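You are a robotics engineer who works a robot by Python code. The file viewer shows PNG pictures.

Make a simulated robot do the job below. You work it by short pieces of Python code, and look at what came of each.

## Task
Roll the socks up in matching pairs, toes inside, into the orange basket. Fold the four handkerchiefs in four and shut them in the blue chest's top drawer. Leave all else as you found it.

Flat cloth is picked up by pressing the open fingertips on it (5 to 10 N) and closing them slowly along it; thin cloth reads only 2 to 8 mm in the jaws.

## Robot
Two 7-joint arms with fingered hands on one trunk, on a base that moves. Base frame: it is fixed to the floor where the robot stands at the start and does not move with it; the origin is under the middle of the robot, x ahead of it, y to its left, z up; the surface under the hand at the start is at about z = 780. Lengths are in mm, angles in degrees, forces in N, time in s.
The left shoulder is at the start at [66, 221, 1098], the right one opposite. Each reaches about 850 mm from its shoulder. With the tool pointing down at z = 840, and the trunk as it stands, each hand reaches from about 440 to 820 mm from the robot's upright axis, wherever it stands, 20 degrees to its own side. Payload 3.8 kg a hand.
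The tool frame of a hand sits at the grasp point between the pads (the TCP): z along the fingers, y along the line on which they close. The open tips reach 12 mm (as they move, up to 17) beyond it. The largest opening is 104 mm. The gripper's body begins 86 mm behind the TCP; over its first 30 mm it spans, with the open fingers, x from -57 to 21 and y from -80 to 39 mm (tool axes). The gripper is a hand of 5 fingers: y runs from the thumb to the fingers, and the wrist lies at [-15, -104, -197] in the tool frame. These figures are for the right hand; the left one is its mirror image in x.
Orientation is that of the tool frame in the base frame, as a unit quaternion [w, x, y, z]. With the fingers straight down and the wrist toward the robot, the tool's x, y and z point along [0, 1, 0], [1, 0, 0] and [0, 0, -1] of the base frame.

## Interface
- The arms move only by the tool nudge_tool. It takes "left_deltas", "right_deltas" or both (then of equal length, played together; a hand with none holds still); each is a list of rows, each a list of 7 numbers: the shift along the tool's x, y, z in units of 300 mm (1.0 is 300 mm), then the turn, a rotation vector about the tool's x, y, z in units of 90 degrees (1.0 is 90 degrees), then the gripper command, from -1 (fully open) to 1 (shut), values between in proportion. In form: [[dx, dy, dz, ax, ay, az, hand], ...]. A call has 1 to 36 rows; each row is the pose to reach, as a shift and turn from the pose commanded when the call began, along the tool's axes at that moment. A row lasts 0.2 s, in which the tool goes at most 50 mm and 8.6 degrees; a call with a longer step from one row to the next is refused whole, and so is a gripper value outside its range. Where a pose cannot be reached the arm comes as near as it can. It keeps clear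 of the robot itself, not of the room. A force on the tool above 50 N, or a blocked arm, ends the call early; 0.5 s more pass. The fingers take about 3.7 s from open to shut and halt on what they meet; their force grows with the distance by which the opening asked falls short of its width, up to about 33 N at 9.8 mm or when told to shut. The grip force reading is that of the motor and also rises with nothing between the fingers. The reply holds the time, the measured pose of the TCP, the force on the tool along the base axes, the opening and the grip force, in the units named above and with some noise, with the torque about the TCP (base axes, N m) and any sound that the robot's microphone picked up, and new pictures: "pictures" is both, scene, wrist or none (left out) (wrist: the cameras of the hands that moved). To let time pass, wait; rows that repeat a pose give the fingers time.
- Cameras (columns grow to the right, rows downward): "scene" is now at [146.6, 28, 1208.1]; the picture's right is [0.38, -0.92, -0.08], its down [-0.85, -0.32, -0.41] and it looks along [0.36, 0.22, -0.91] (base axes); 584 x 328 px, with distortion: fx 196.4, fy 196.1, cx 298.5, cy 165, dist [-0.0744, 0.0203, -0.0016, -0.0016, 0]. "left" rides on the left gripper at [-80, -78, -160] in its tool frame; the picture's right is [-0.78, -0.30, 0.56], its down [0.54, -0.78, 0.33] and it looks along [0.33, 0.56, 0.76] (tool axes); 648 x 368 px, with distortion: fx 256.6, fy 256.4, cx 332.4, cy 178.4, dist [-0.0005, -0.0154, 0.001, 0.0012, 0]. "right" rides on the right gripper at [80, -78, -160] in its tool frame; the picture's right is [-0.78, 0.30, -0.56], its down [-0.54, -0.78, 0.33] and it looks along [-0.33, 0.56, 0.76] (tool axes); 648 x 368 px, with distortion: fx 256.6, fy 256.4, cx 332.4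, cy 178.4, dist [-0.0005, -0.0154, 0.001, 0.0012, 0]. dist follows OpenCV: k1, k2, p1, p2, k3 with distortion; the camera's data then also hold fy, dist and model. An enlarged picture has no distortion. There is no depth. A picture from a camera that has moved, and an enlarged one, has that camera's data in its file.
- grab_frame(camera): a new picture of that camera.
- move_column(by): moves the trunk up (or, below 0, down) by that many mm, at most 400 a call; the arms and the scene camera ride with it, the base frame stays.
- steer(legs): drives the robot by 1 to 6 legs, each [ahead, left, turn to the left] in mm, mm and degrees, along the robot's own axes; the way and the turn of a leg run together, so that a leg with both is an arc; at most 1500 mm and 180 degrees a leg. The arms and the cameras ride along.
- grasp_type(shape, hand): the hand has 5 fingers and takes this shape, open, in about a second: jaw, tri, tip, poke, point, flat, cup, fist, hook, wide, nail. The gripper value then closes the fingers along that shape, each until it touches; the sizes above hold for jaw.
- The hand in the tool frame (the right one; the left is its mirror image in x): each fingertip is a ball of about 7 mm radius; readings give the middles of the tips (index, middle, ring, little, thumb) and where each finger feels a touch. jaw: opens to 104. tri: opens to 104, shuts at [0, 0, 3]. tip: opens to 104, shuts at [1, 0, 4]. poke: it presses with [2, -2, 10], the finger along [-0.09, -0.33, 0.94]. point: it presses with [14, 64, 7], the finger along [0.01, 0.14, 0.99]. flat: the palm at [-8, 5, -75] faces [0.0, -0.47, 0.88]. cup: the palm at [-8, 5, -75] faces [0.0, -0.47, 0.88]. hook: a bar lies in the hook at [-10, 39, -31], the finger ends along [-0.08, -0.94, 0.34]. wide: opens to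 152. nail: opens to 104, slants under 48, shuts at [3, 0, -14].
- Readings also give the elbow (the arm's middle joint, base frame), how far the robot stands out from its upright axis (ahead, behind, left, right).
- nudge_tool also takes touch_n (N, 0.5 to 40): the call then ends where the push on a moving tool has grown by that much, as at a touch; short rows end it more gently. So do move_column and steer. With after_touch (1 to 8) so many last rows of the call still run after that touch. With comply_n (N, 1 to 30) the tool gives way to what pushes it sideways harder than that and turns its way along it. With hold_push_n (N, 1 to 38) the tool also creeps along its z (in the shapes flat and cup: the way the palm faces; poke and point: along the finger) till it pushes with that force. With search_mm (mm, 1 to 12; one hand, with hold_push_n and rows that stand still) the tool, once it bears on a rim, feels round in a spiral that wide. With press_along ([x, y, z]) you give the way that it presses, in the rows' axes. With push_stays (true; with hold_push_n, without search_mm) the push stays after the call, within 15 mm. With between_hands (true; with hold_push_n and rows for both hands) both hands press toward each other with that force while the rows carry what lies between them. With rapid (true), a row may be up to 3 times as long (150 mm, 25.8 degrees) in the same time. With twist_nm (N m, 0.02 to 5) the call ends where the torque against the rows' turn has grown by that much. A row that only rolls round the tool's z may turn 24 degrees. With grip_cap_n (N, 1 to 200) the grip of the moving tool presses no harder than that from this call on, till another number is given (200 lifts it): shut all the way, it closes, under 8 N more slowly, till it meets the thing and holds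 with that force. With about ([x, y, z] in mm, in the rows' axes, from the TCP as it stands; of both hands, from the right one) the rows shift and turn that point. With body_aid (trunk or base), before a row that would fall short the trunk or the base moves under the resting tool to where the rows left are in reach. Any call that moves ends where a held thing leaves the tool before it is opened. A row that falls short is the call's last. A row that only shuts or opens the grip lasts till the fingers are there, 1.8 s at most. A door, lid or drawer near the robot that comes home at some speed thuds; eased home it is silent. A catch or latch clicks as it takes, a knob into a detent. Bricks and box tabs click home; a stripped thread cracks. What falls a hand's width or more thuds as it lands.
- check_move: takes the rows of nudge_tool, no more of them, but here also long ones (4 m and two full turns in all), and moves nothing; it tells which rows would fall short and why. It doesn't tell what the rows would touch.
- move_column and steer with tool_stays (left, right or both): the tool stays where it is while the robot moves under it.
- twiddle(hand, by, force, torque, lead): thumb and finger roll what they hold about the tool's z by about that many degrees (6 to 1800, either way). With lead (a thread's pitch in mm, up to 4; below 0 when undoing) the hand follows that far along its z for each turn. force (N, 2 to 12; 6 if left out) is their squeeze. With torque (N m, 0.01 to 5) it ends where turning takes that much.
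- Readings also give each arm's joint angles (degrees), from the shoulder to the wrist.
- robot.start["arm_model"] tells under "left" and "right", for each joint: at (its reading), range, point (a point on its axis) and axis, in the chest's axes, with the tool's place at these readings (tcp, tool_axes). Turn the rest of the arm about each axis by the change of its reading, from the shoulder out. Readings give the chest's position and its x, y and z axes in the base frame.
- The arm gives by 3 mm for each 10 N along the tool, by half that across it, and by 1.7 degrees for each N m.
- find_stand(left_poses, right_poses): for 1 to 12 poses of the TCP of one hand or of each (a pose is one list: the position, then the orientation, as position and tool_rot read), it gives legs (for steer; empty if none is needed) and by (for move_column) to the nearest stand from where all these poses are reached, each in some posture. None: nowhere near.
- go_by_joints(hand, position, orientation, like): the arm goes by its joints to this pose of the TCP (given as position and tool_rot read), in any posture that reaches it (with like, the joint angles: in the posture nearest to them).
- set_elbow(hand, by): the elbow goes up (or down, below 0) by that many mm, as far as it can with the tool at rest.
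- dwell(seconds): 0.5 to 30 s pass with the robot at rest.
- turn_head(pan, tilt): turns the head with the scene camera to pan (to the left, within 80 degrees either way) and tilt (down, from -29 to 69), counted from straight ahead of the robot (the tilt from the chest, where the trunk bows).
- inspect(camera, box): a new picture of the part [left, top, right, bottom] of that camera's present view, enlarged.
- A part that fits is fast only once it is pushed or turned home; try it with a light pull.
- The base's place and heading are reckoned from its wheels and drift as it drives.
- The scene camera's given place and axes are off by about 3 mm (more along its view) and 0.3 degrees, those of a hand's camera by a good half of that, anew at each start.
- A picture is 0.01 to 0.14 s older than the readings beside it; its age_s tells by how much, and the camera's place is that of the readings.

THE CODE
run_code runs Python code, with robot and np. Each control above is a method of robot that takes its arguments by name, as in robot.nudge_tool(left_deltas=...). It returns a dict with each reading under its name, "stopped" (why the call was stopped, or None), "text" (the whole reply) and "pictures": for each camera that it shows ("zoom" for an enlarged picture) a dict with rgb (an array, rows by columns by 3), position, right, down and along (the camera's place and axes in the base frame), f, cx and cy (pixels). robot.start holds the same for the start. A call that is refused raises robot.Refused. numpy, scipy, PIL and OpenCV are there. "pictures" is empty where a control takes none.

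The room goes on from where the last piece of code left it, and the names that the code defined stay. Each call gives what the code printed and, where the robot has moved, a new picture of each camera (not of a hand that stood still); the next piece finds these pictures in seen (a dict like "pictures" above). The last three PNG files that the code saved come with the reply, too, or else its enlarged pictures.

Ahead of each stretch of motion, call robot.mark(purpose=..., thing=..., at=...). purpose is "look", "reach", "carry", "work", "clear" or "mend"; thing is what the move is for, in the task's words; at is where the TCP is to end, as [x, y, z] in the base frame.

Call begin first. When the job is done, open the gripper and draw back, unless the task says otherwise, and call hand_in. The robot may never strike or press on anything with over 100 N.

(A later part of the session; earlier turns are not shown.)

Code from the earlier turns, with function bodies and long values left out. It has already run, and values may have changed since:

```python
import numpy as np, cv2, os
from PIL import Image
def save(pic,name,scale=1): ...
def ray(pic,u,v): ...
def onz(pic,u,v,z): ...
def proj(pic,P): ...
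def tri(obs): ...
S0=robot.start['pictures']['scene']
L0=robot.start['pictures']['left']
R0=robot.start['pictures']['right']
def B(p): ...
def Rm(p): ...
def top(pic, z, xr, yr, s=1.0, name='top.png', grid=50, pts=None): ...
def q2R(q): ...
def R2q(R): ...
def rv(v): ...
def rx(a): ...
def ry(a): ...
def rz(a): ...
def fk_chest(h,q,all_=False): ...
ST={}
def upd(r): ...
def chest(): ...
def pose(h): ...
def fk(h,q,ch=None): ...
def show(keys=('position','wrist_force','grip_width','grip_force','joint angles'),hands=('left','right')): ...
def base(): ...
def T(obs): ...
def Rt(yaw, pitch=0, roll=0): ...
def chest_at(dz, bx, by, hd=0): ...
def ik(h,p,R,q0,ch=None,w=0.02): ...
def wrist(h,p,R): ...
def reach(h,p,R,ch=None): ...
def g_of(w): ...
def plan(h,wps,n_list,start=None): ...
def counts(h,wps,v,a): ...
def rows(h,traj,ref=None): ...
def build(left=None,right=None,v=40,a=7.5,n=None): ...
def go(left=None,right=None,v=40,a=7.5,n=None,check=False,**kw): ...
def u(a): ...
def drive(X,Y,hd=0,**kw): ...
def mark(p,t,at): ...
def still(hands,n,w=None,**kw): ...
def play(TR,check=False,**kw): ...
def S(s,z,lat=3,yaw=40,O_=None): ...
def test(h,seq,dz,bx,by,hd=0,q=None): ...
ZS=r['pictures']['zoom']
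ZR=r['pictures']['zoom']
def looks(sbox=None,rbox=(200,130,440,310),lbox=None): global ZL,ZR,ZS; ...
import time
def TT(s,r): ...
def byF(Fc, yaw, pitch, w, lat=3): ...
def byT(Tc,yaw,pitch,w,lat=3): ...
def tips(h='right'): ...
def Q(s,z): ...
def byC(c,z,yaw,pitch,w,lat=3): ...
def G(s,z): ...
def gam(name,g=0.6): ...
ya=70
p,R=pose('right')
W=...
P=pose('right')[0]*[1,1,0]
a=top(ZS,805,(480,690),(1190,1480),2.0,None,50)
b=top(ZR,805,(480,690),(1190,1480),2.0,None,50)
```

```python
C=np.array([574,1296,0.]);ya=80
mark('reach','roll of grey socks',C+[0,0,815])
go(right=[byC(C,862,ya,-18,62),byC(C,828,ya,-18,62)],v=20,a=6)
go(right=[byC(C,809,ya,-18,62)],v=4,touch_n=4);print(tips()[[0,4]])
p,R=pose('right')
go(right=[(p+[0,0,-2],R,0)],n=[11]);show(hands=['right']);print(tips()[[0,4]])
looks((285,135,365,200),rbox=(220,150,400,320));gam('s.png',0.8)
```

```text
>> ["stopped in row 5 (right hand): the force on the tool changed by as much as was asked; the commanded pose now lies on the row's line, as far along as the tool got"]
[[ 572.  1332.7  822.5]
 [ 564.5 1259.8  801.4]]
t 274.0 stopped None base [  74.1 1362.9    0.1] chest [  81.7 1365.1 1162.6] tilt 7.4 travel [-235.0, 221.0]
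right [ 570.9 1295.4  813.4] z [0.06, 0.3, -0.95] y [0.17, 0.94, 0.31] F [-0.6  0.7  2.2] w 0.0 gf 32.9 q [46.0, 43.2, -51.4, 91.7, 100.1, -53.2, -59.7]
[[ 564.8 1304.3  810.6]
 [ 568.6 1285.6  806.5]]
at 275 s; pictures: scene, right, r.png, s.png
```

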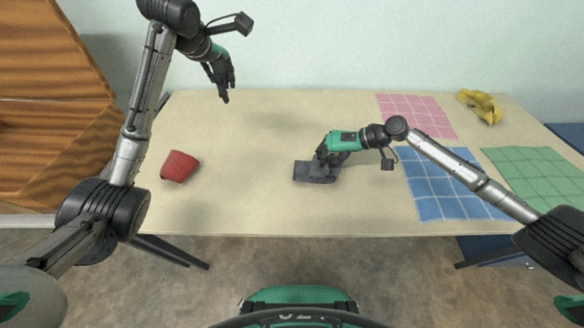

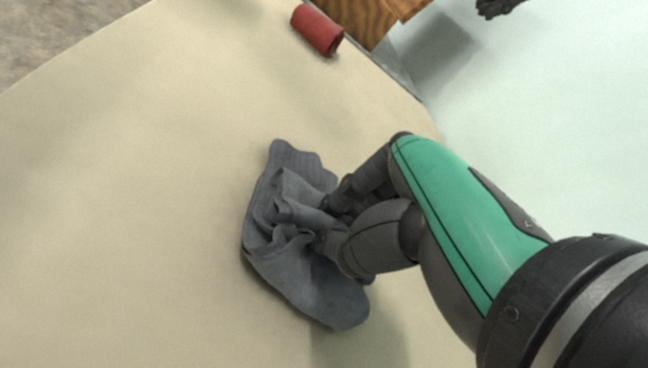

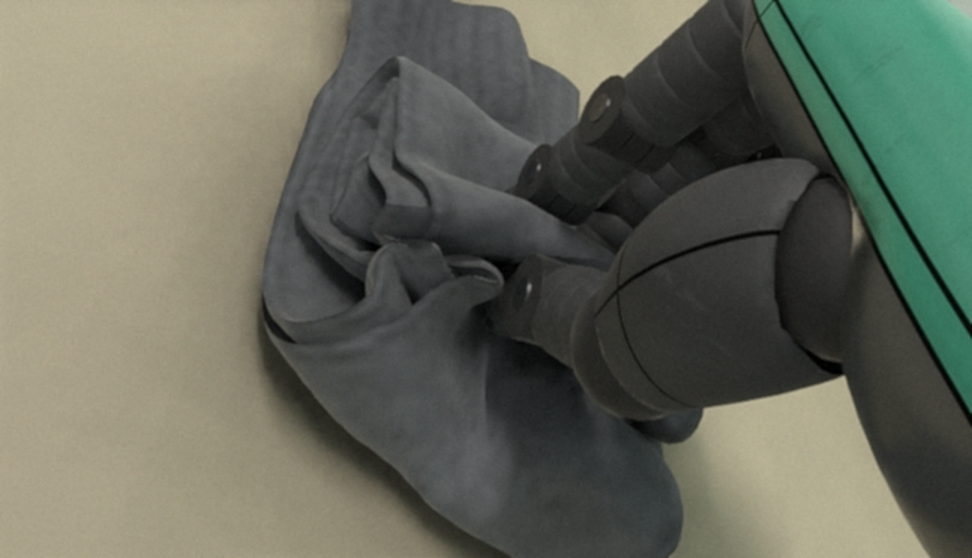

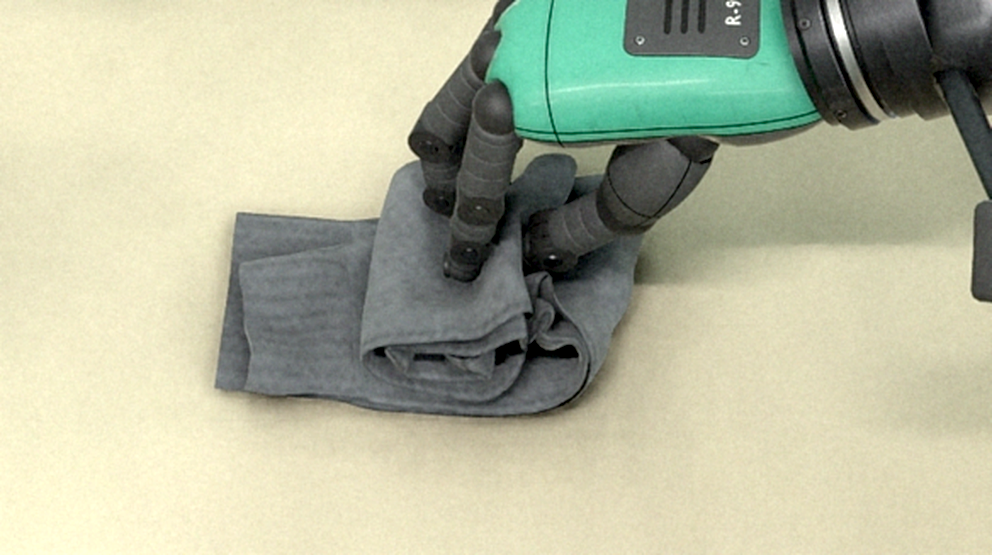

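```python
mark('work','grey socks',[566,1290,831])
W=[([568,1285,834],Rt(80,5),0),([565,1268,852],Rt(80,35),0),([563,1260,856],Rt(80,62),0),([563,1266,844],Rt(80,78),0)]
go(right=W,v=12,a=6);show(hands=['right'])
looks((285,135,365,200),rbox=(220,130,400,300));gam('s.png',0.8)
```

```text
t 278.5 stopped None base [  74.1 1362.9    0.1] chest [  82.2 1365.2 1162.1] tilt 7.5 travel [-235.0, 221.0]
right [ 563.2 1266.4  843.5] z [-0.17, -0.96, -0.21] y [0.03, 0.21, -0.98] F [0.2 0.8 0. ] w 0.0 gf 33.0 q [81.5, -3.6, -96.6, 48.4, 63.9, -112.4, -27.1]
at 279 s; pictures: scene, right, r.png, s.png
```

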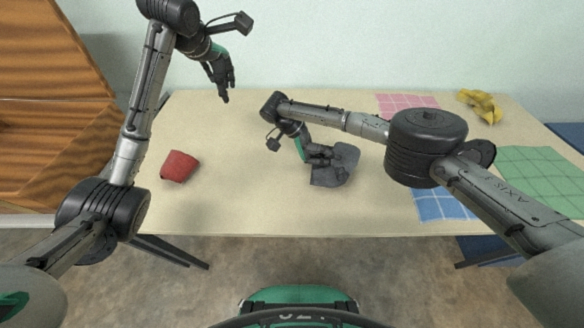

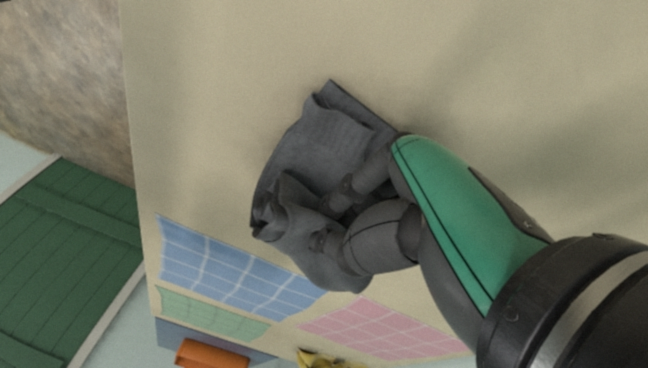

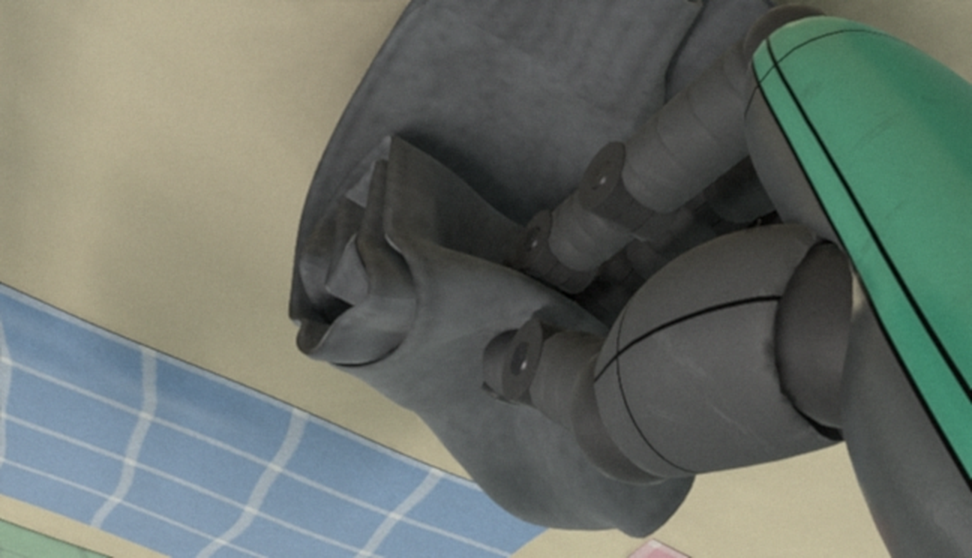

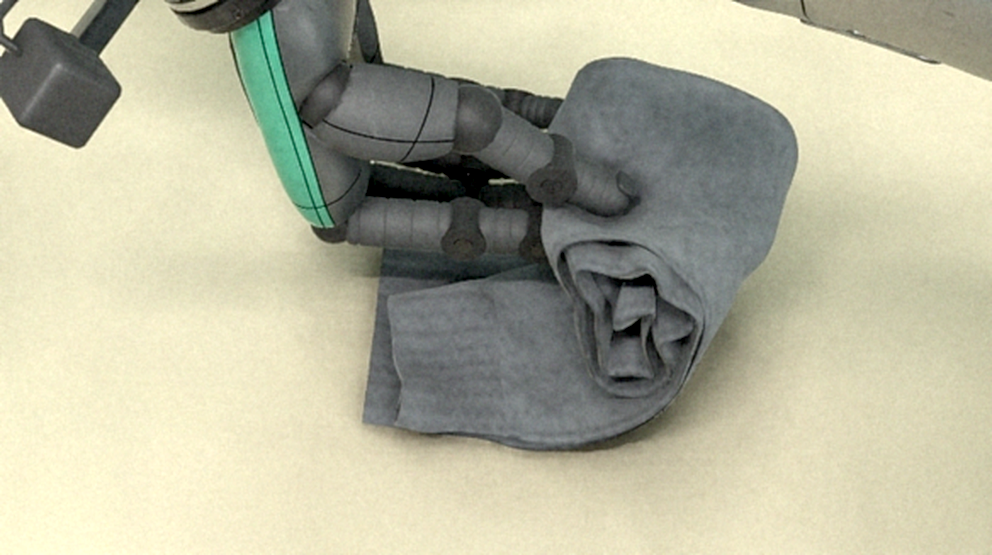

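```python
go(right=[([562,1284,838],Rt(80,75),0),([562,1298,830],Rt(80,70),0)],v=9,a=6)
P=pose('right')[0]*[1,1,0]
go(right=[(P+u(84)*1+[0,0,831],Rt(80,63),26),(P+u(84)*24+[0,0,832],Rt(80,50),32),(P+u(84)*38+[0,0,862],Rt(80,32),46),(P+u(84)*-10+[0,0,900],Rt(78,0),80)],n=[5,3,3,5]);show(hands=['right'])
looks((290,135,370,200),rbox=(160,130,440,368));gam('s.png',0.8)
a=top(ZS,810,(480,690),(1170,1400),2.0,None,50);b=top(ZR,810,(480,690),(1170,1400),2.0,None,50)
Image.fromarray(np.hstack([a,b])).save('a.png')
```

```text
t 283.9 stopped None base [  74.  1362.8    0.1] chest [  82.1 1364.7 1162. ] tilt 7.5 travel [-235.0, 221.0]
right [ 561.4 1286.9  900.8] z [0.0, 0.01, -1.0] y [0.21, 0.98, 0.01] F [-0.3  0.7  0. ] w 78.3 gf 0.0 q [62.3, 44.0, -55.8, 101.9, 86.1, -69.7, -31.5]
at 284 s; pictures: scene, right, r.png, s.png, a.png
```

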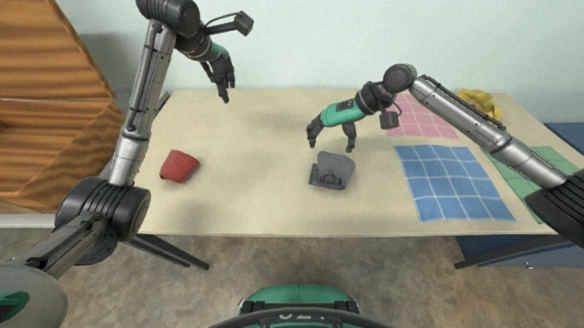

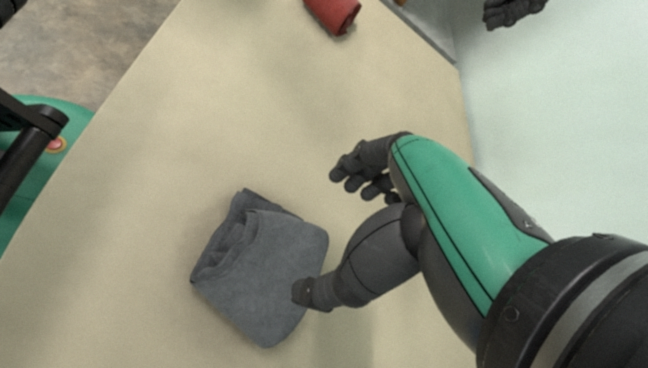

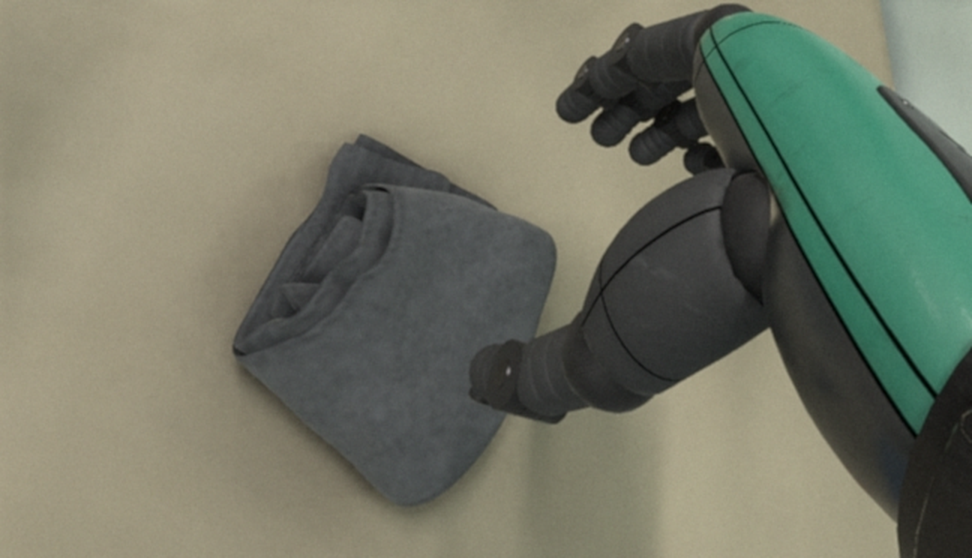

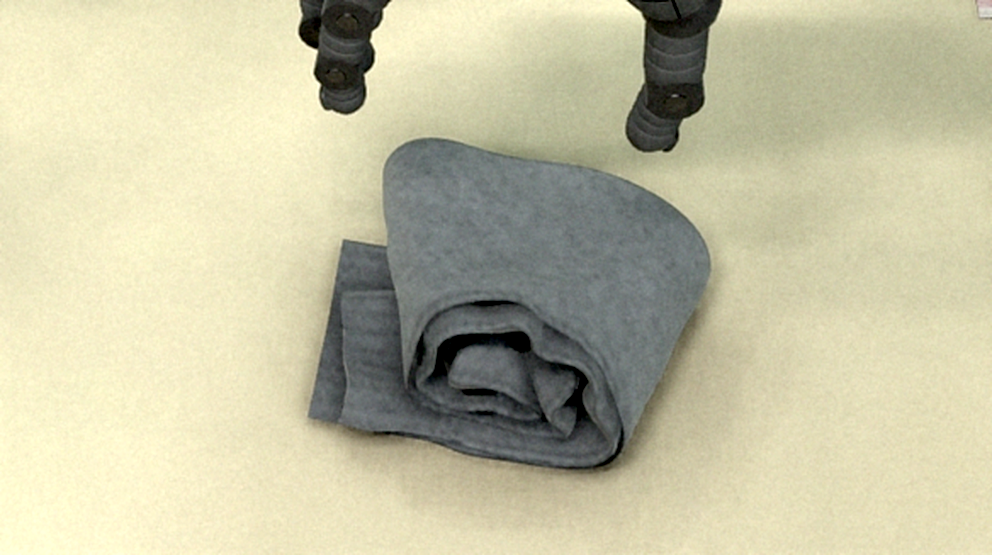

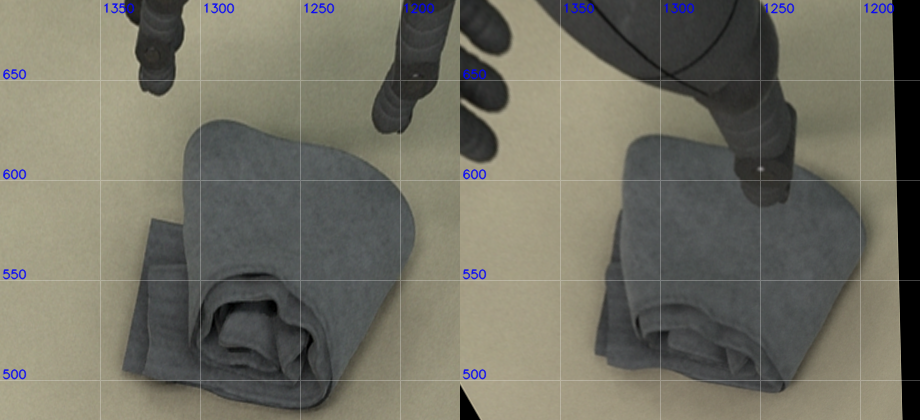

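```python
mark('reach','both sock rolls',[560,1740,800])
WL=[([575,1730,900],Rt(-85),96),([562,1740,860],Rt(-100),102)]
WR=[([558,1268,875],Rt(76),102),([558,1264,860],Rt(76),104)]
go(left=WL,right=WR,v=35,check=True)
go(left=WL,right=WR,v=35);show()
looks((130,120,230,200),rbox=None,lbox=(200,130,500,368))
a=top(ZS,812,(480,690),(1640,1850),2.0,None,50);b=top(ZL,812,(480,690),(1640,1850),2.0,None,50)
Image.fromarray(np.hstack([a,b])).save('a.png')
```

```text
14 rows: ['every row is in reach']
t 287.2 stopped None base [  74.1 1362.9    0.1] chest [  82.2 1365.3 1162.6] tilt 7.5 travel [-235.0, 221.0]
left [ 561.2 1739.7  860.1] z [0.0, -0.0, -1.0] y [-0.17, -0.98, 0.0] F [ 0.3 -0.4  0.9] w 98.2 gf 0.0 q [46.7, 48.5, -20.7, 68.5, 88.8, -105.9, -94.8]
right [ 558.3 1265.2  859.6] z [0.0, -0.01, -1.0] y [0.24, 0.97, -0.01] F [-0.1  0.8  0.3] w 104.0 gf 0.0 q [58.4, 47.6, -57.7, 101.9, 85.0, -64.8, -33.8]
at 287 s; pictures: scene, right, left, s.png, l.png, a.png
```

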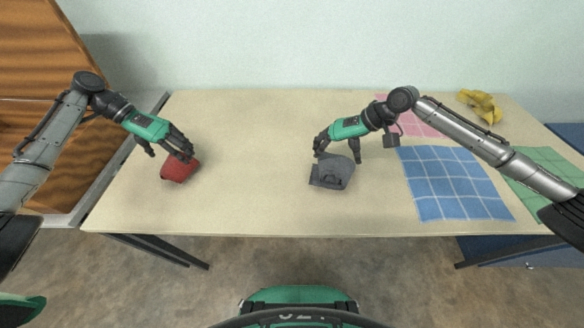

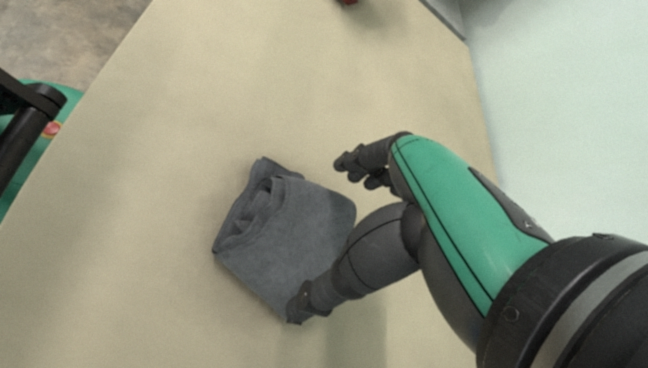

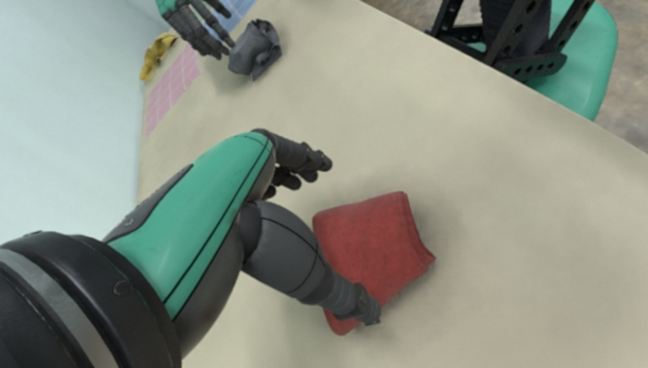

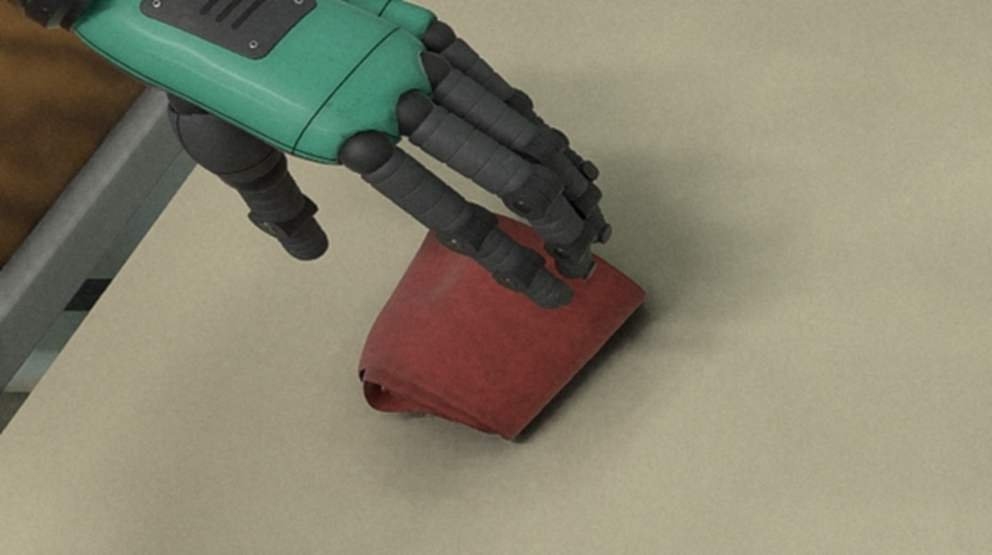

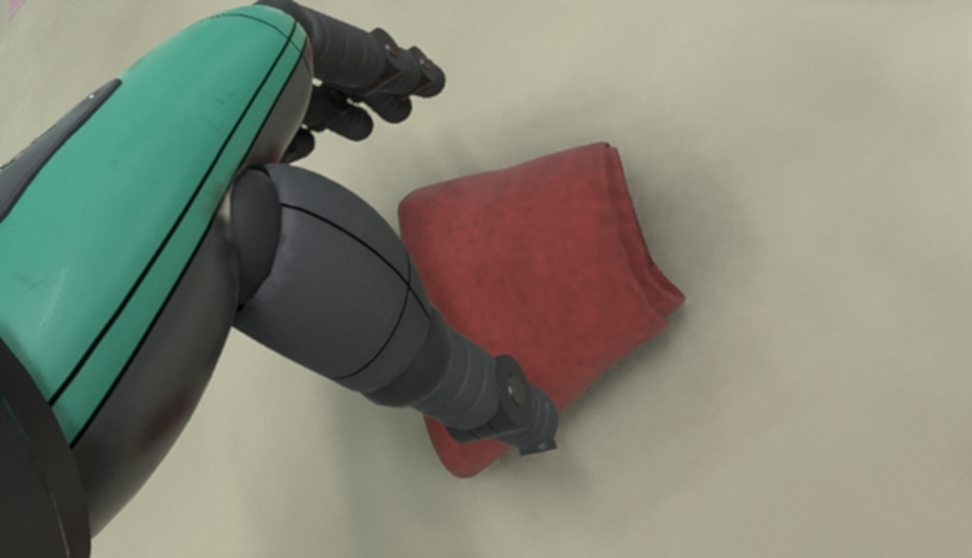

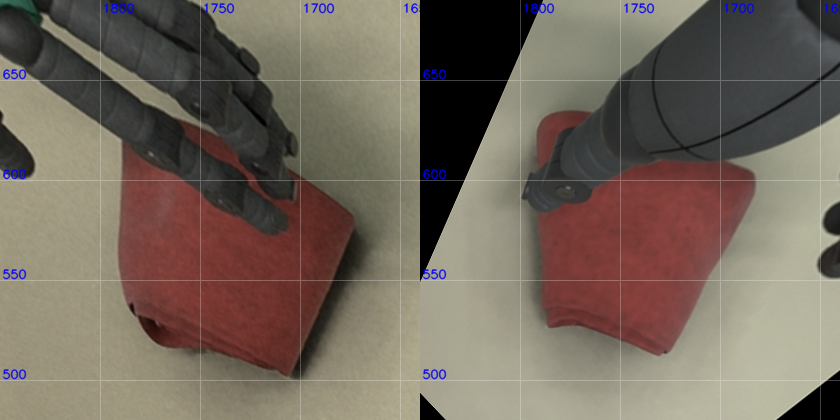

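```python
go(left=[([560,1743,799],Rt(-101),104)],right=[([556,1262,804],Rt(76),104)],v=15);show()
go(left=[(None,None,24)],right=[(None,None,24)],n=[15],grip_cap_n=8);show()
mark('carry','both sock rolls',[640,100,820])
go(left=[([560,1743,835],None,None)],right=[([556,1262,840],None,None)],v=12);show()
looks((300,125,380,195),rbox=None,lbox=(230,130,500,340));gam('s.png',0.8)
```

```text
t 288.5 stopped None base [  74.1 1362.9    0.1] chest [  82.1 1365.1 1162.6] tilt 7.4 travel [-235.0, 221.0]
left [ 560.4 1743.   798.1] z [-0.0, 0.0, -1.0] y [-0.19, -0.98, -0.0] F [-0.1 -0.3  0.5] w 103.0 gf 0.0 q [44.6, 45.6, -22.9, 61.7, 85.3, -101.6, -102.3]
right [ 555.1 1261.8  804.2] z [-0.0, 0.01, -1.0] y [0.24, 0.97, 0.01] F [-0.1  0.7  0.8] w 104.0 gf 0.3 q [53.0, 46.7, -59.0, 98.2, 83.6, -59.5, -39.0]
t 293.5 stopped None base [  74.1 1362.9    0.1] chest [  81.7 1365.1 1162.6] tilt 7.4 travel [-235.0, 221.0]
left [ 560.1 1743.1  799.5] z [-0.0, 0.0, -1.0] y [-0.19, -0.98, -0.0] F [-0.4 -0.7  2. ] w 13.8 gf 0.3 q [44.7, 45.6, -22.9, 61.9, 85.4, -101.7, -102.3]
right [ 554.6 1261.5  804.7] z [-0.0, 0.0, -1.0] y [0.24, 0.97, 0.0] F [0.2 1.  1.5] w 12.9 gf 0.3 q [53.1, 46.8, -59.0, 98.3, 83.5, -59.5, -38.9]
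t 294.7 stopped None base [  74.1 1362.9    0.1] chest [  82.1 1365.3 1162.6] tilt 7.4 travel [-235.0, 221.0]
left [ 560.  1743.7  833.8] z [-0.0, 0.0, -1.0] y [-0.19, -0.98, -0.0] F [ 0.1 -0.3  0.1] w 13.6 gf 1.3 q [45.6, 47.3, -21.4, 65.8, 86.9, -104.7, -98.5]
right [ 556.4 1262.2  840. ] z [-0.0, 0.0, -1.0] y [0.24, 0.97, 0.0] F [ 0.2  0.7 -0.2] w 12.9 gf 0.4 q [55.7, 47.6, -57.3, 100.9, 84.6, -63.1, -36.0]
at 295 s; pictures: scene, right, left, l.png, s.png
```

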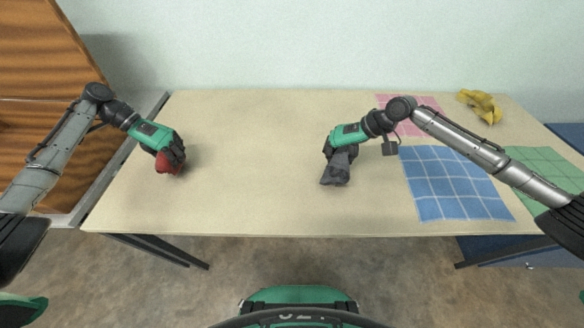

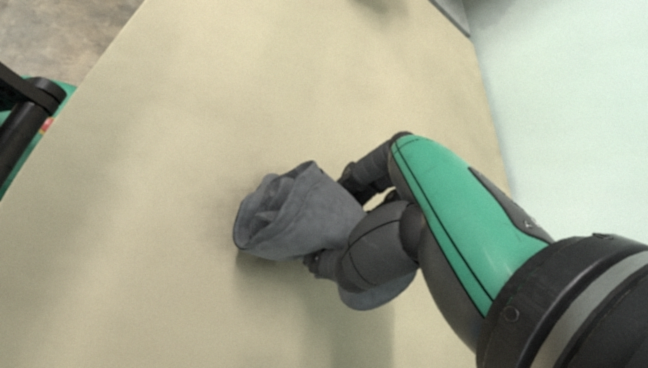

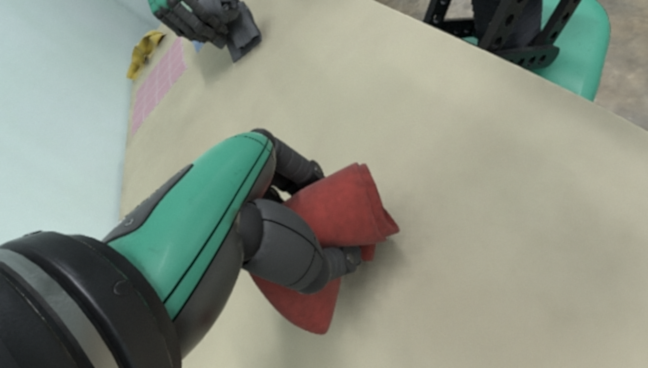

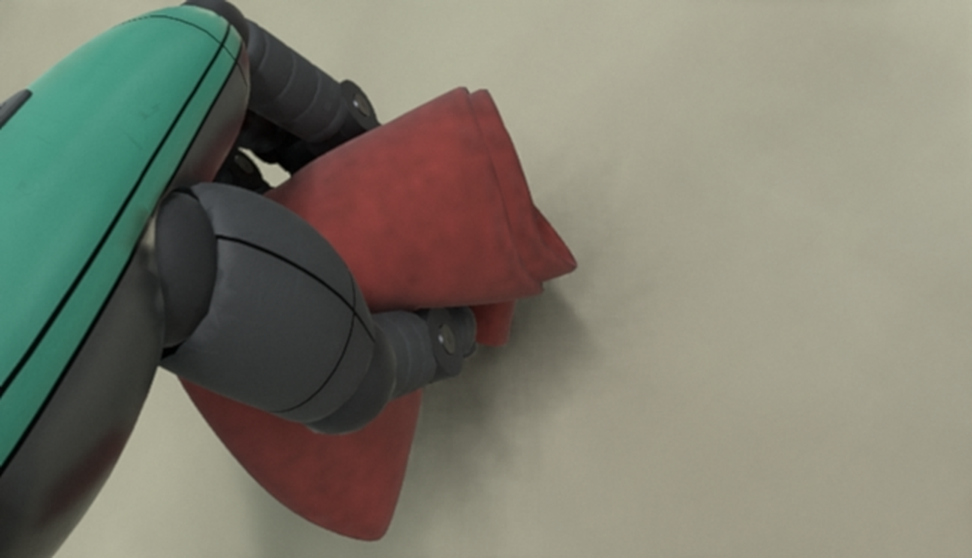

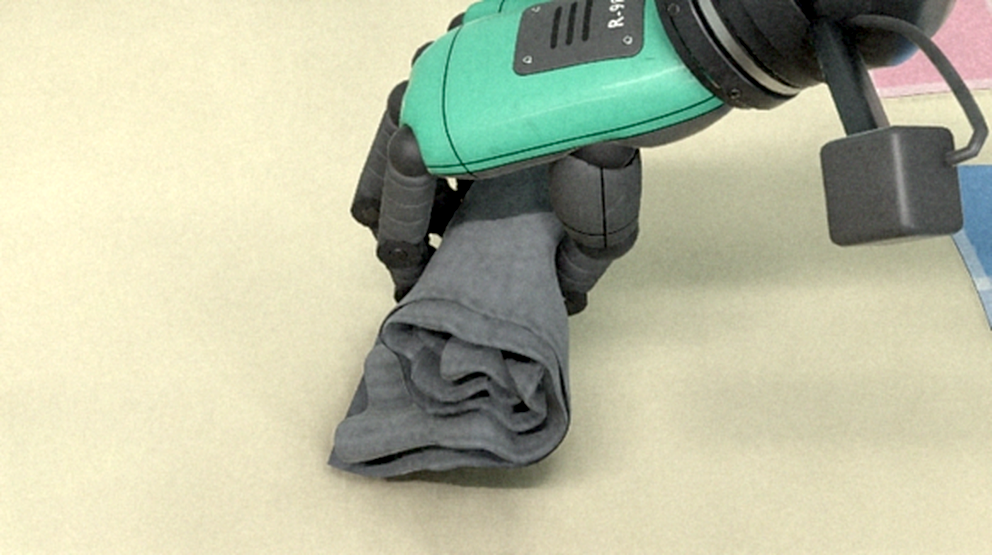

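```python
b=base();off=np.array([b[0]-30,b[1]-150,0])
WL=[([570,1700,900],Rt(-85),12),(np.array([630,105,950])+off,Rt(-35),12)]
WR=[([570,1240,900],Rt(65),12),(np.array([630,-105,950])+off,Rt(30),12)]
go(left=WL,right=WR,v=35,check=True)
go(left=WL,right=WR,v=35,grip_cap_n=4);show()
print('elbows rel',Rm(ST['left_elbow'])-[b[0],b[1],0],Rm(ST['right_elbow'])-[b[0],b[1],0],ST['stands out'])
for z in(200,300): print('base front',Rm(onz(seen['scene'],298,284,z))-[b[0],b[1],0])
print('wall floor line',Rm(onz(S0,384,215,0)),Rm(onz(S0,386,260,0)))
print('rim',T([(S0,400,93),(R0,257,286)]),T([(S0,385,33),(R0,285,72)]),T([(S0,232,95),(L0,272,57)]))
```

```text
15 rows: ['every row is in reach']
t 298.5 stopped None base [  74.1 1362.9    0.1] chest [  81.7 1365.6 1163. ] tilt 7.4 travel [-235.0, 221.0]
left [ 674.5 1318.   950.8] z [0.0, -0.0, -1.0] y [0.82, -0.57, 0.0] F [-0.1 -0.3  0.1] w 11.1 gf 0.3 q [64.4, 6.1, -43.7, 79.5, 36.6, -80.9, 11.4]
right [ 674.3 1108.5  950.3] z [-0.0, -0.0, -1.0] y [0.86, 0.5, -0.0] F [0.4 0.7 0.2] w 12.0 gf 0.0 q [67.0, 54.3, -50.0, 89.9, 74.2, -67.0, -2.9]
elbows rel [ 303.6  234.2 1017. ] [ 220.4 -442.9 1079. ] [660.0, 330.0, 340.0, 520.0]
base front [240.6   4.8 200. ]
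base front [231.    4.6 300. ]
wall floor line [ 377.1 -430.6    0. ] [ 127.4 -417.3    0. ]
rim (array([ 492.2, -209.7,  860.7]), [0.2, 0.2]) (array([ 771.9, -220.9,  831.2]), [4.1, 4.1]) (array([466.4, 189.7, 929.8]), [41.3, 41.3])
at 299 s; pictures: scene, right, left
```

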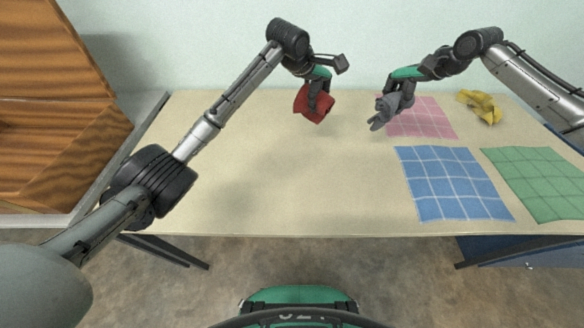

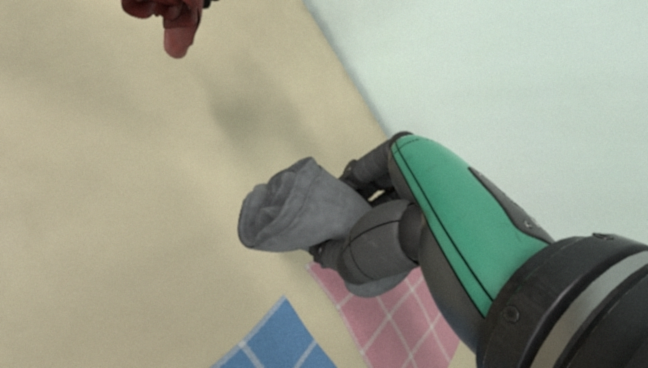

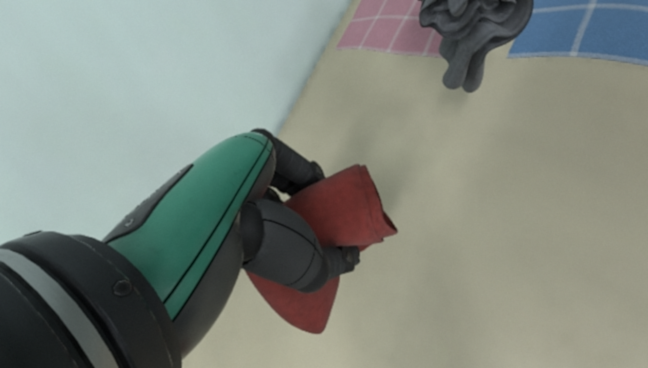

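```python
upd(robot.set_elbow(hand='right',by=-90));b=base()
print('elbows rel',Rm(ST['right_elbow'])-[b[0],b[1],0],ST['stands out'])
r=upd(robot.steer(legs=[[-44,-500,0],[0,-712,0]]));show()
S5=r['pictures']['scene']
top(S5,785,(300,900),(-450,500),1.2,'a.png',50)
r=robot.inspect(camera='left',box=[400,0,560,110]);save(r['pictures']['zoom'],'b.png',1.3);gam('b.png',0.8)
```

```text
elbows rel [ 232.1 -375.8  993. ] [660.0, 330.0, 340.0, 450.0]
Traceback (most recent call last):
  File "code70", line 4, in <module>
    r=upd(robot.steer(legs=[[-44,-500,0],[0,-712,0]]));show()
          ~~~~~~~~~~~^^^^^^^^^^^^^^^^^^^^^^^^^^^^^^^^
Refused: the controller broke the call off; the robot may have moved
at 322 s; pictures: scene, right, left
```

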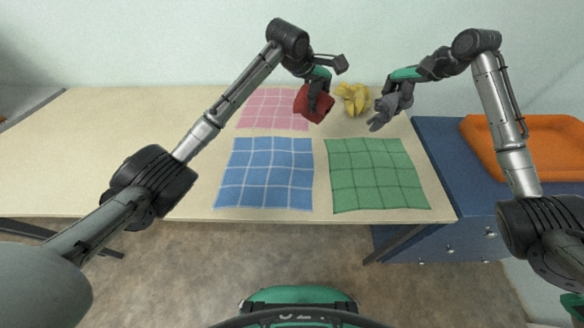

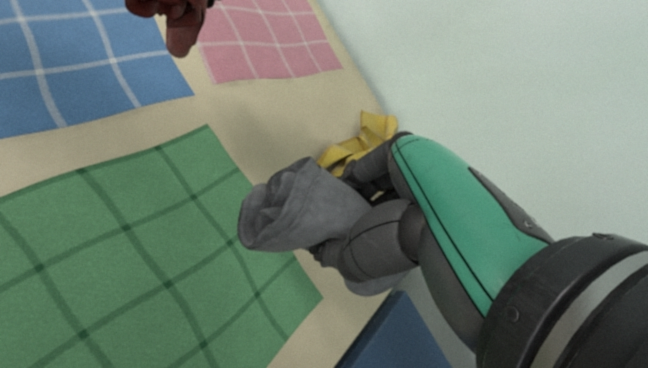

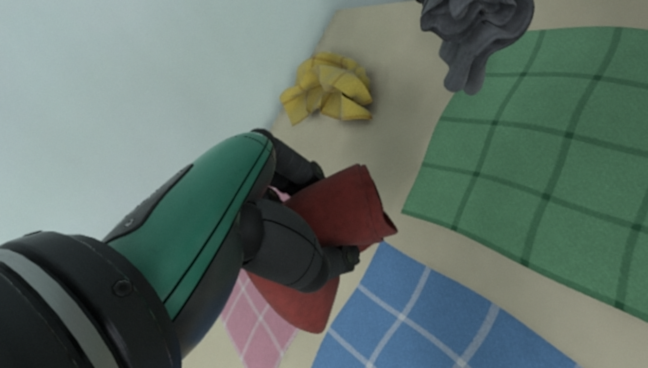

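```python
t0=time.time()
r=upd(robot.dwell(seconds=0.5));print(r['text'],time.time()-t0);show()
S5=robot.grab_frame(camera='scene')['pictures']['scene']
top(S5,783,(300,1100),(200,1200),1.1,'a.png',50)
r=robot.inspect(camera='scene',box=[320,70,390,125]);save(r['pictures']['zoom'],'b.png',1.6);YS1=r['pictures']['zoom']
r=robot.inspect(camera='left',box=[265,40,390,135]);save(r['pictures']['zoom'],'c.png',1.6);YL1=r['pictures']['zoom']
```

```text
time_s: 323.2
left_position: [354.3, 924.2, 950.4]
left_tool_rot: [0.001, 0.796, 0.605, 0.001]
left_wrist_force: [0.2, -0.2, 0.2]
left_mean force: [0.16, -0.23, 0.15]
left_ft_torque: [0.03, 0.03, -0.02]
left_grip_width: 11.1
left_grip_force: 0.8
left_shape: jaw
left_fingertips: [[-6.5, 10.9, 5.4], [11.1, 9.7, 4.6], [27.8, 4.4, 1.4], [43.2, 5.6, -11.8], [0.4, -20.9, 2.6]]
left_joint angles: [64.3, 6.1, -43.6, 79.5, 36.6, -80.8, 11.3]
left_elbow: [-18.8, 1090.0, 1017.2]
right_position: [422.8, 726.2, 949.6]
right_tool_rot: [0.001, 0.348, 0.938, -0.002]
right_wrist_force: [0.1, 0.7, -0.1]
right_mean force: [0.13, 0.62, 0.03]
right_ft_torque: [-0.12, 0.04, 0.05]
right_grip_width: 10.6
right_grip_force: 0.0
right_shape: jaw
right_fingertips: [[7.3, 13.5, 3.9], [-9.8, 13.2, 4.5], [-27.7, 14.2, 0.2], [-42.1, 16.1, -12.6], [0.4, -14.9, 3.2]]
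right_joint angles: [48.8, 34.2, -15.5, 90.2, 51.9, -86.0, -12.6]
right_elbow: [116.0, 490.0, 993.0]
trunk travel left (down, up): [-236.0, 221.0]
robot x, y, heading: [-226.0, 770.6, 19.6]
stands out: [660.0, 340.0, 340.0, 450.0]
chest position: [-220.8, 772.5, 1163.3]
chest axes: [[0.935, 0.3303, -0.1289], [-0.333, 0.9429, 0.0001], [0.1216, 0.0429, 0.9917]]
head pan, tilt: [0.1, 45.0] 30.14940881729126
t 323.2 stopped None base [ 37.2 802.2   0.6] chest [  42.7  802.3 1163.3] tilt 7.4 travel [-236.0, 221.0]
left [635.9 758.5 950.4] z [0.0, -0.0, -1.0] y [0.82, -0.57, 0.0] F [ 0.1 -0.3  0.2] w 11.1 gf 0.8 q [64.3, 6.1, -43.6, 79.5, 36.6, -80.8, 11.3]
right [636.2 549.  949.6] z [-0.0, -0.0, -1.0] y [0.86, 0.5, -0.0] F [ 0.3  0.6 -0.1] w 10.6 gf 0.0 q [48.8, 34.2, -15.5, 90.2, 51.9, -86.0, -12.6]
at 324 s; pictures: scene, a.png, b.png, c.png
```

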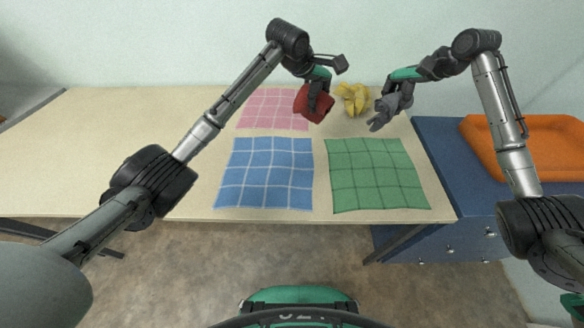

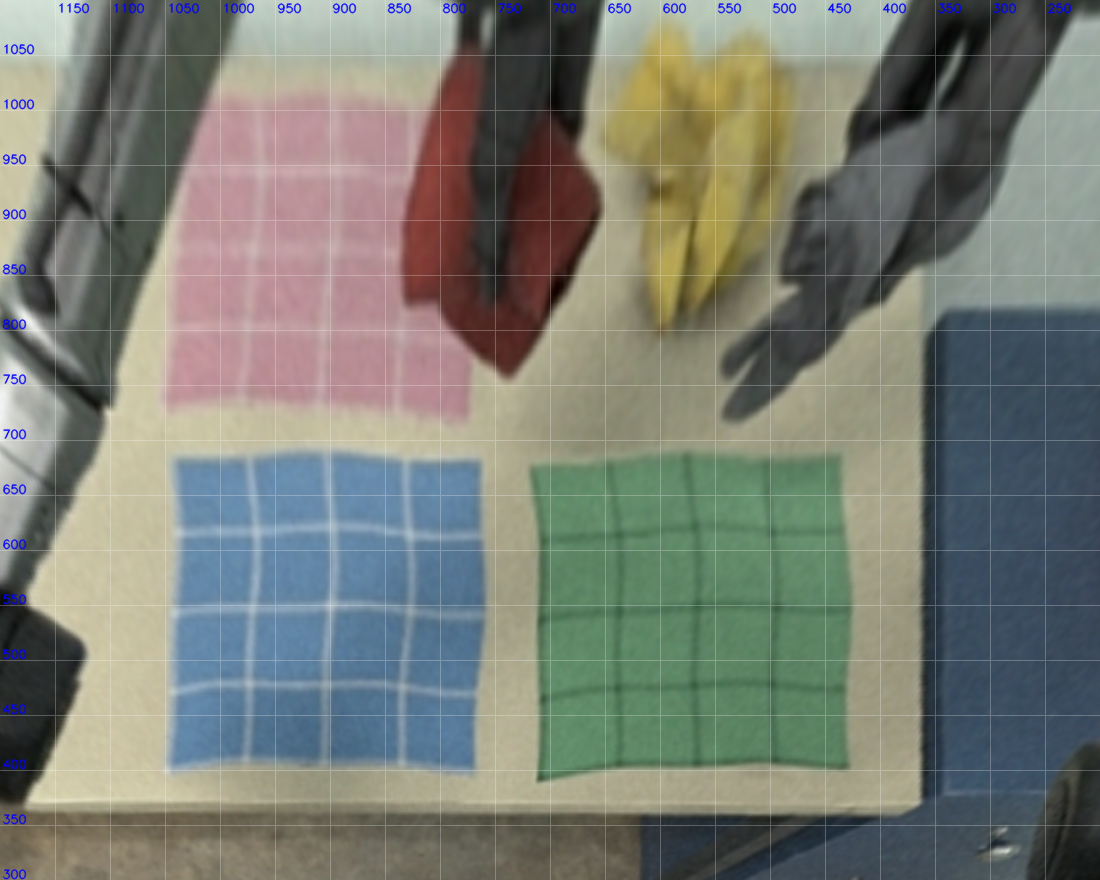

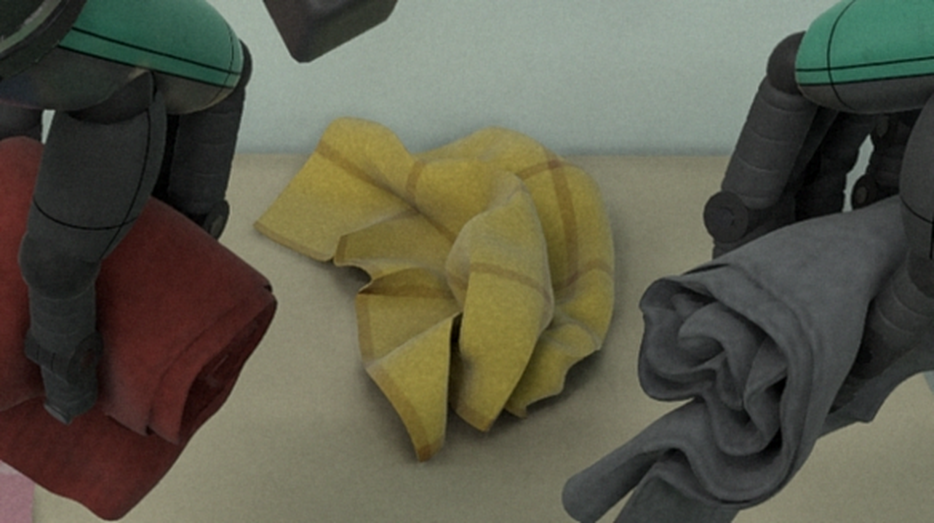

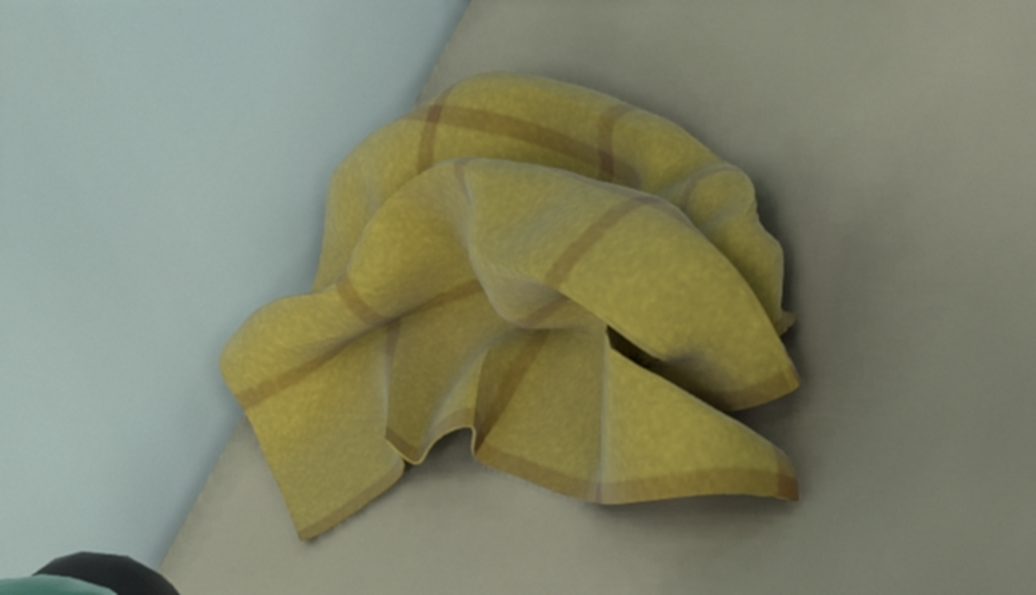

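```python
k1=934/YS1['rgb'].shape[1];k2=1036/YL1['rgb'].shape[1]
for nm,a,b_ in[('far-left corner',(256,227),(305,538)),('near corner',(424,460),(797,497)),('third',(487,430),(798,383)),('fourth',(520,415),(790,320)),('hem1',(333,262),(403,463)),('hem2',(363,366),(598,503))]:
    print(nm,T([(YS1,a[0]/k1,a[1]/k1),(YL1,b_[0]/k2,b_[1]/k2)]))
```

```text
far-left corner (array([974. , 654.6, 782. ]), [0.7, 0.7])
near corner (array([792.4, 599.8, 783.3]), [1.0, 1.0])
third (array([806.9, 570.6, 788.2]), [0.7, 0.7])
fourth (array([824.4, 550.8, 783.4]), [0.1, 0.1])
hem1 (array([966. , 614.7, 767.5]), [0.7, 0.7])
hem2 (array([850.6, 618.9, 789.7]), [0.2, 0.2])
at 324 s; pictures: none, as the robot has not moved
```

```python
t0=time.time()
go(left=[(None,None,0)],right=[(None,None,0)],n=[3],grip_cap_n=6);show();print(time.time()-t0)
t0=time.time();ts=ST['time_s']
r=drive(32,590);print(ST['time_s']-ts,time.time()-t0,base())
```

```text
t 324.8 stopped None base [ 37.2 802.2   0.6] chest [  42.7  802.3 1163.3] tilt 7.4 travel [-236.0, 221.0]
left [635.9 758.5 950.4] z [0.0, -0.0, -1.0] y [0.82, -0.57, 0.0] F [ 0.1 -0.3  0.1] w 8.2 gf 5.5 q [64.3, 6.1, -43.6, 79.5, 36.6, -80.8, 11.2]
right [636.2 549.  949.6] z [-0.0, -0.0, -1.0] y [0.86, 0.5, -0.0] F [0.2 0.5 0.4] w 13.1 gf 6.4 q [48.8, 34.2, -15.5, 90.3, 51.9, -85.9, -12.5]
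14.544980525970459
7.399999999999977 59.77607178688049 [ 30.5 595.8   0.3]
at 332 s; pictures: scene, right, left
```

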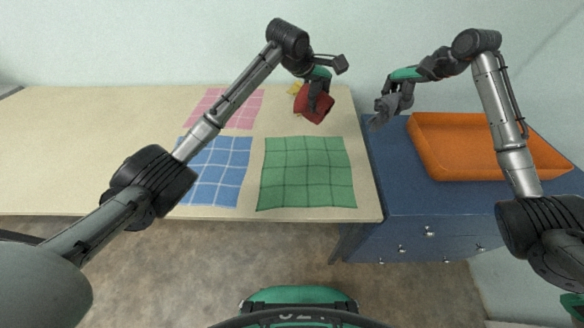

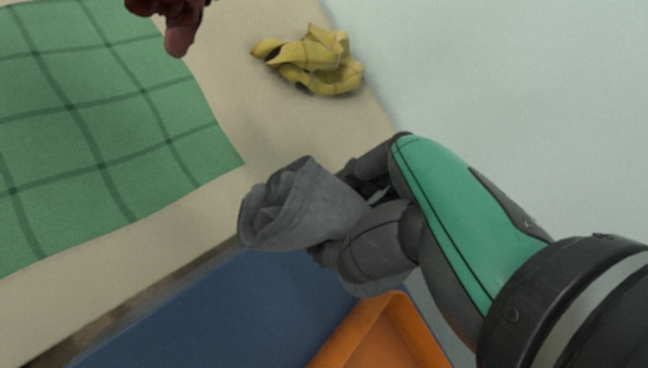

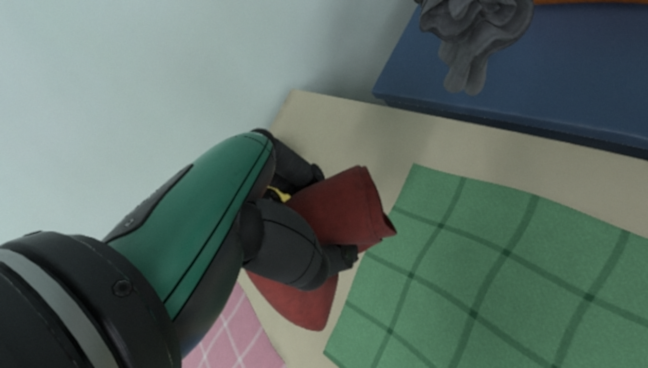

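```python
t0=time.time();ts=ST['time_s']
r=drive(30,370);print(ST['time_s']-ts,time.time()-t0,base())
r=drive(30,150);print(ST['time_s']-ts,time.time()-t0,base());show()
S6=r['pictures']['scene']
a=top(S6,785,(300,900),(-450,450),1.0,None,50);b=top(S6,860,(300,900),(-450,450),1.0,None,50)
Image.fromarray(np.vstack([a,b])).save('a.png')
r=robot.inspect(camera='scene',box=[280,70,430,145]);save(r['pictures']['zoom'],'b.png',2);gam('b.png',0.8)
```

```text
7.699999999999989 60.58771085739136 [ 25.  368.3   0.3]
14.600000000000023 117.39789938926697 [ 34.1 156.4   0.4]
t 346.8 stopped None base [ 34.1 156.4   0.4] chest [  40.7  160.9 1163.4] tilt 7.4 travel [-236.0, 221.0]
left [634.3 117.8 950.5] z [0.0, -0.0, -1.0] y [0.83, -0.56, 0.0] F [0.  0.  0.1] w 7.7 gf 6.3 q [64.3, 6.1, -43.6, 79.5, 36.6, -80.8, 11.2]
right [635.1 -92.1 950.1] z [-0.0, -0.01, -1.0] y [0.86, 0.51, -0.0] F [0.5 1.  0.4] w 13.1 gf 5.6 q [48.8, 34.2, -15.5, 90.3, 51.9, -85.9, -12.5]
at 348 s; pictures: scene, right, left, a.png, b.png
```

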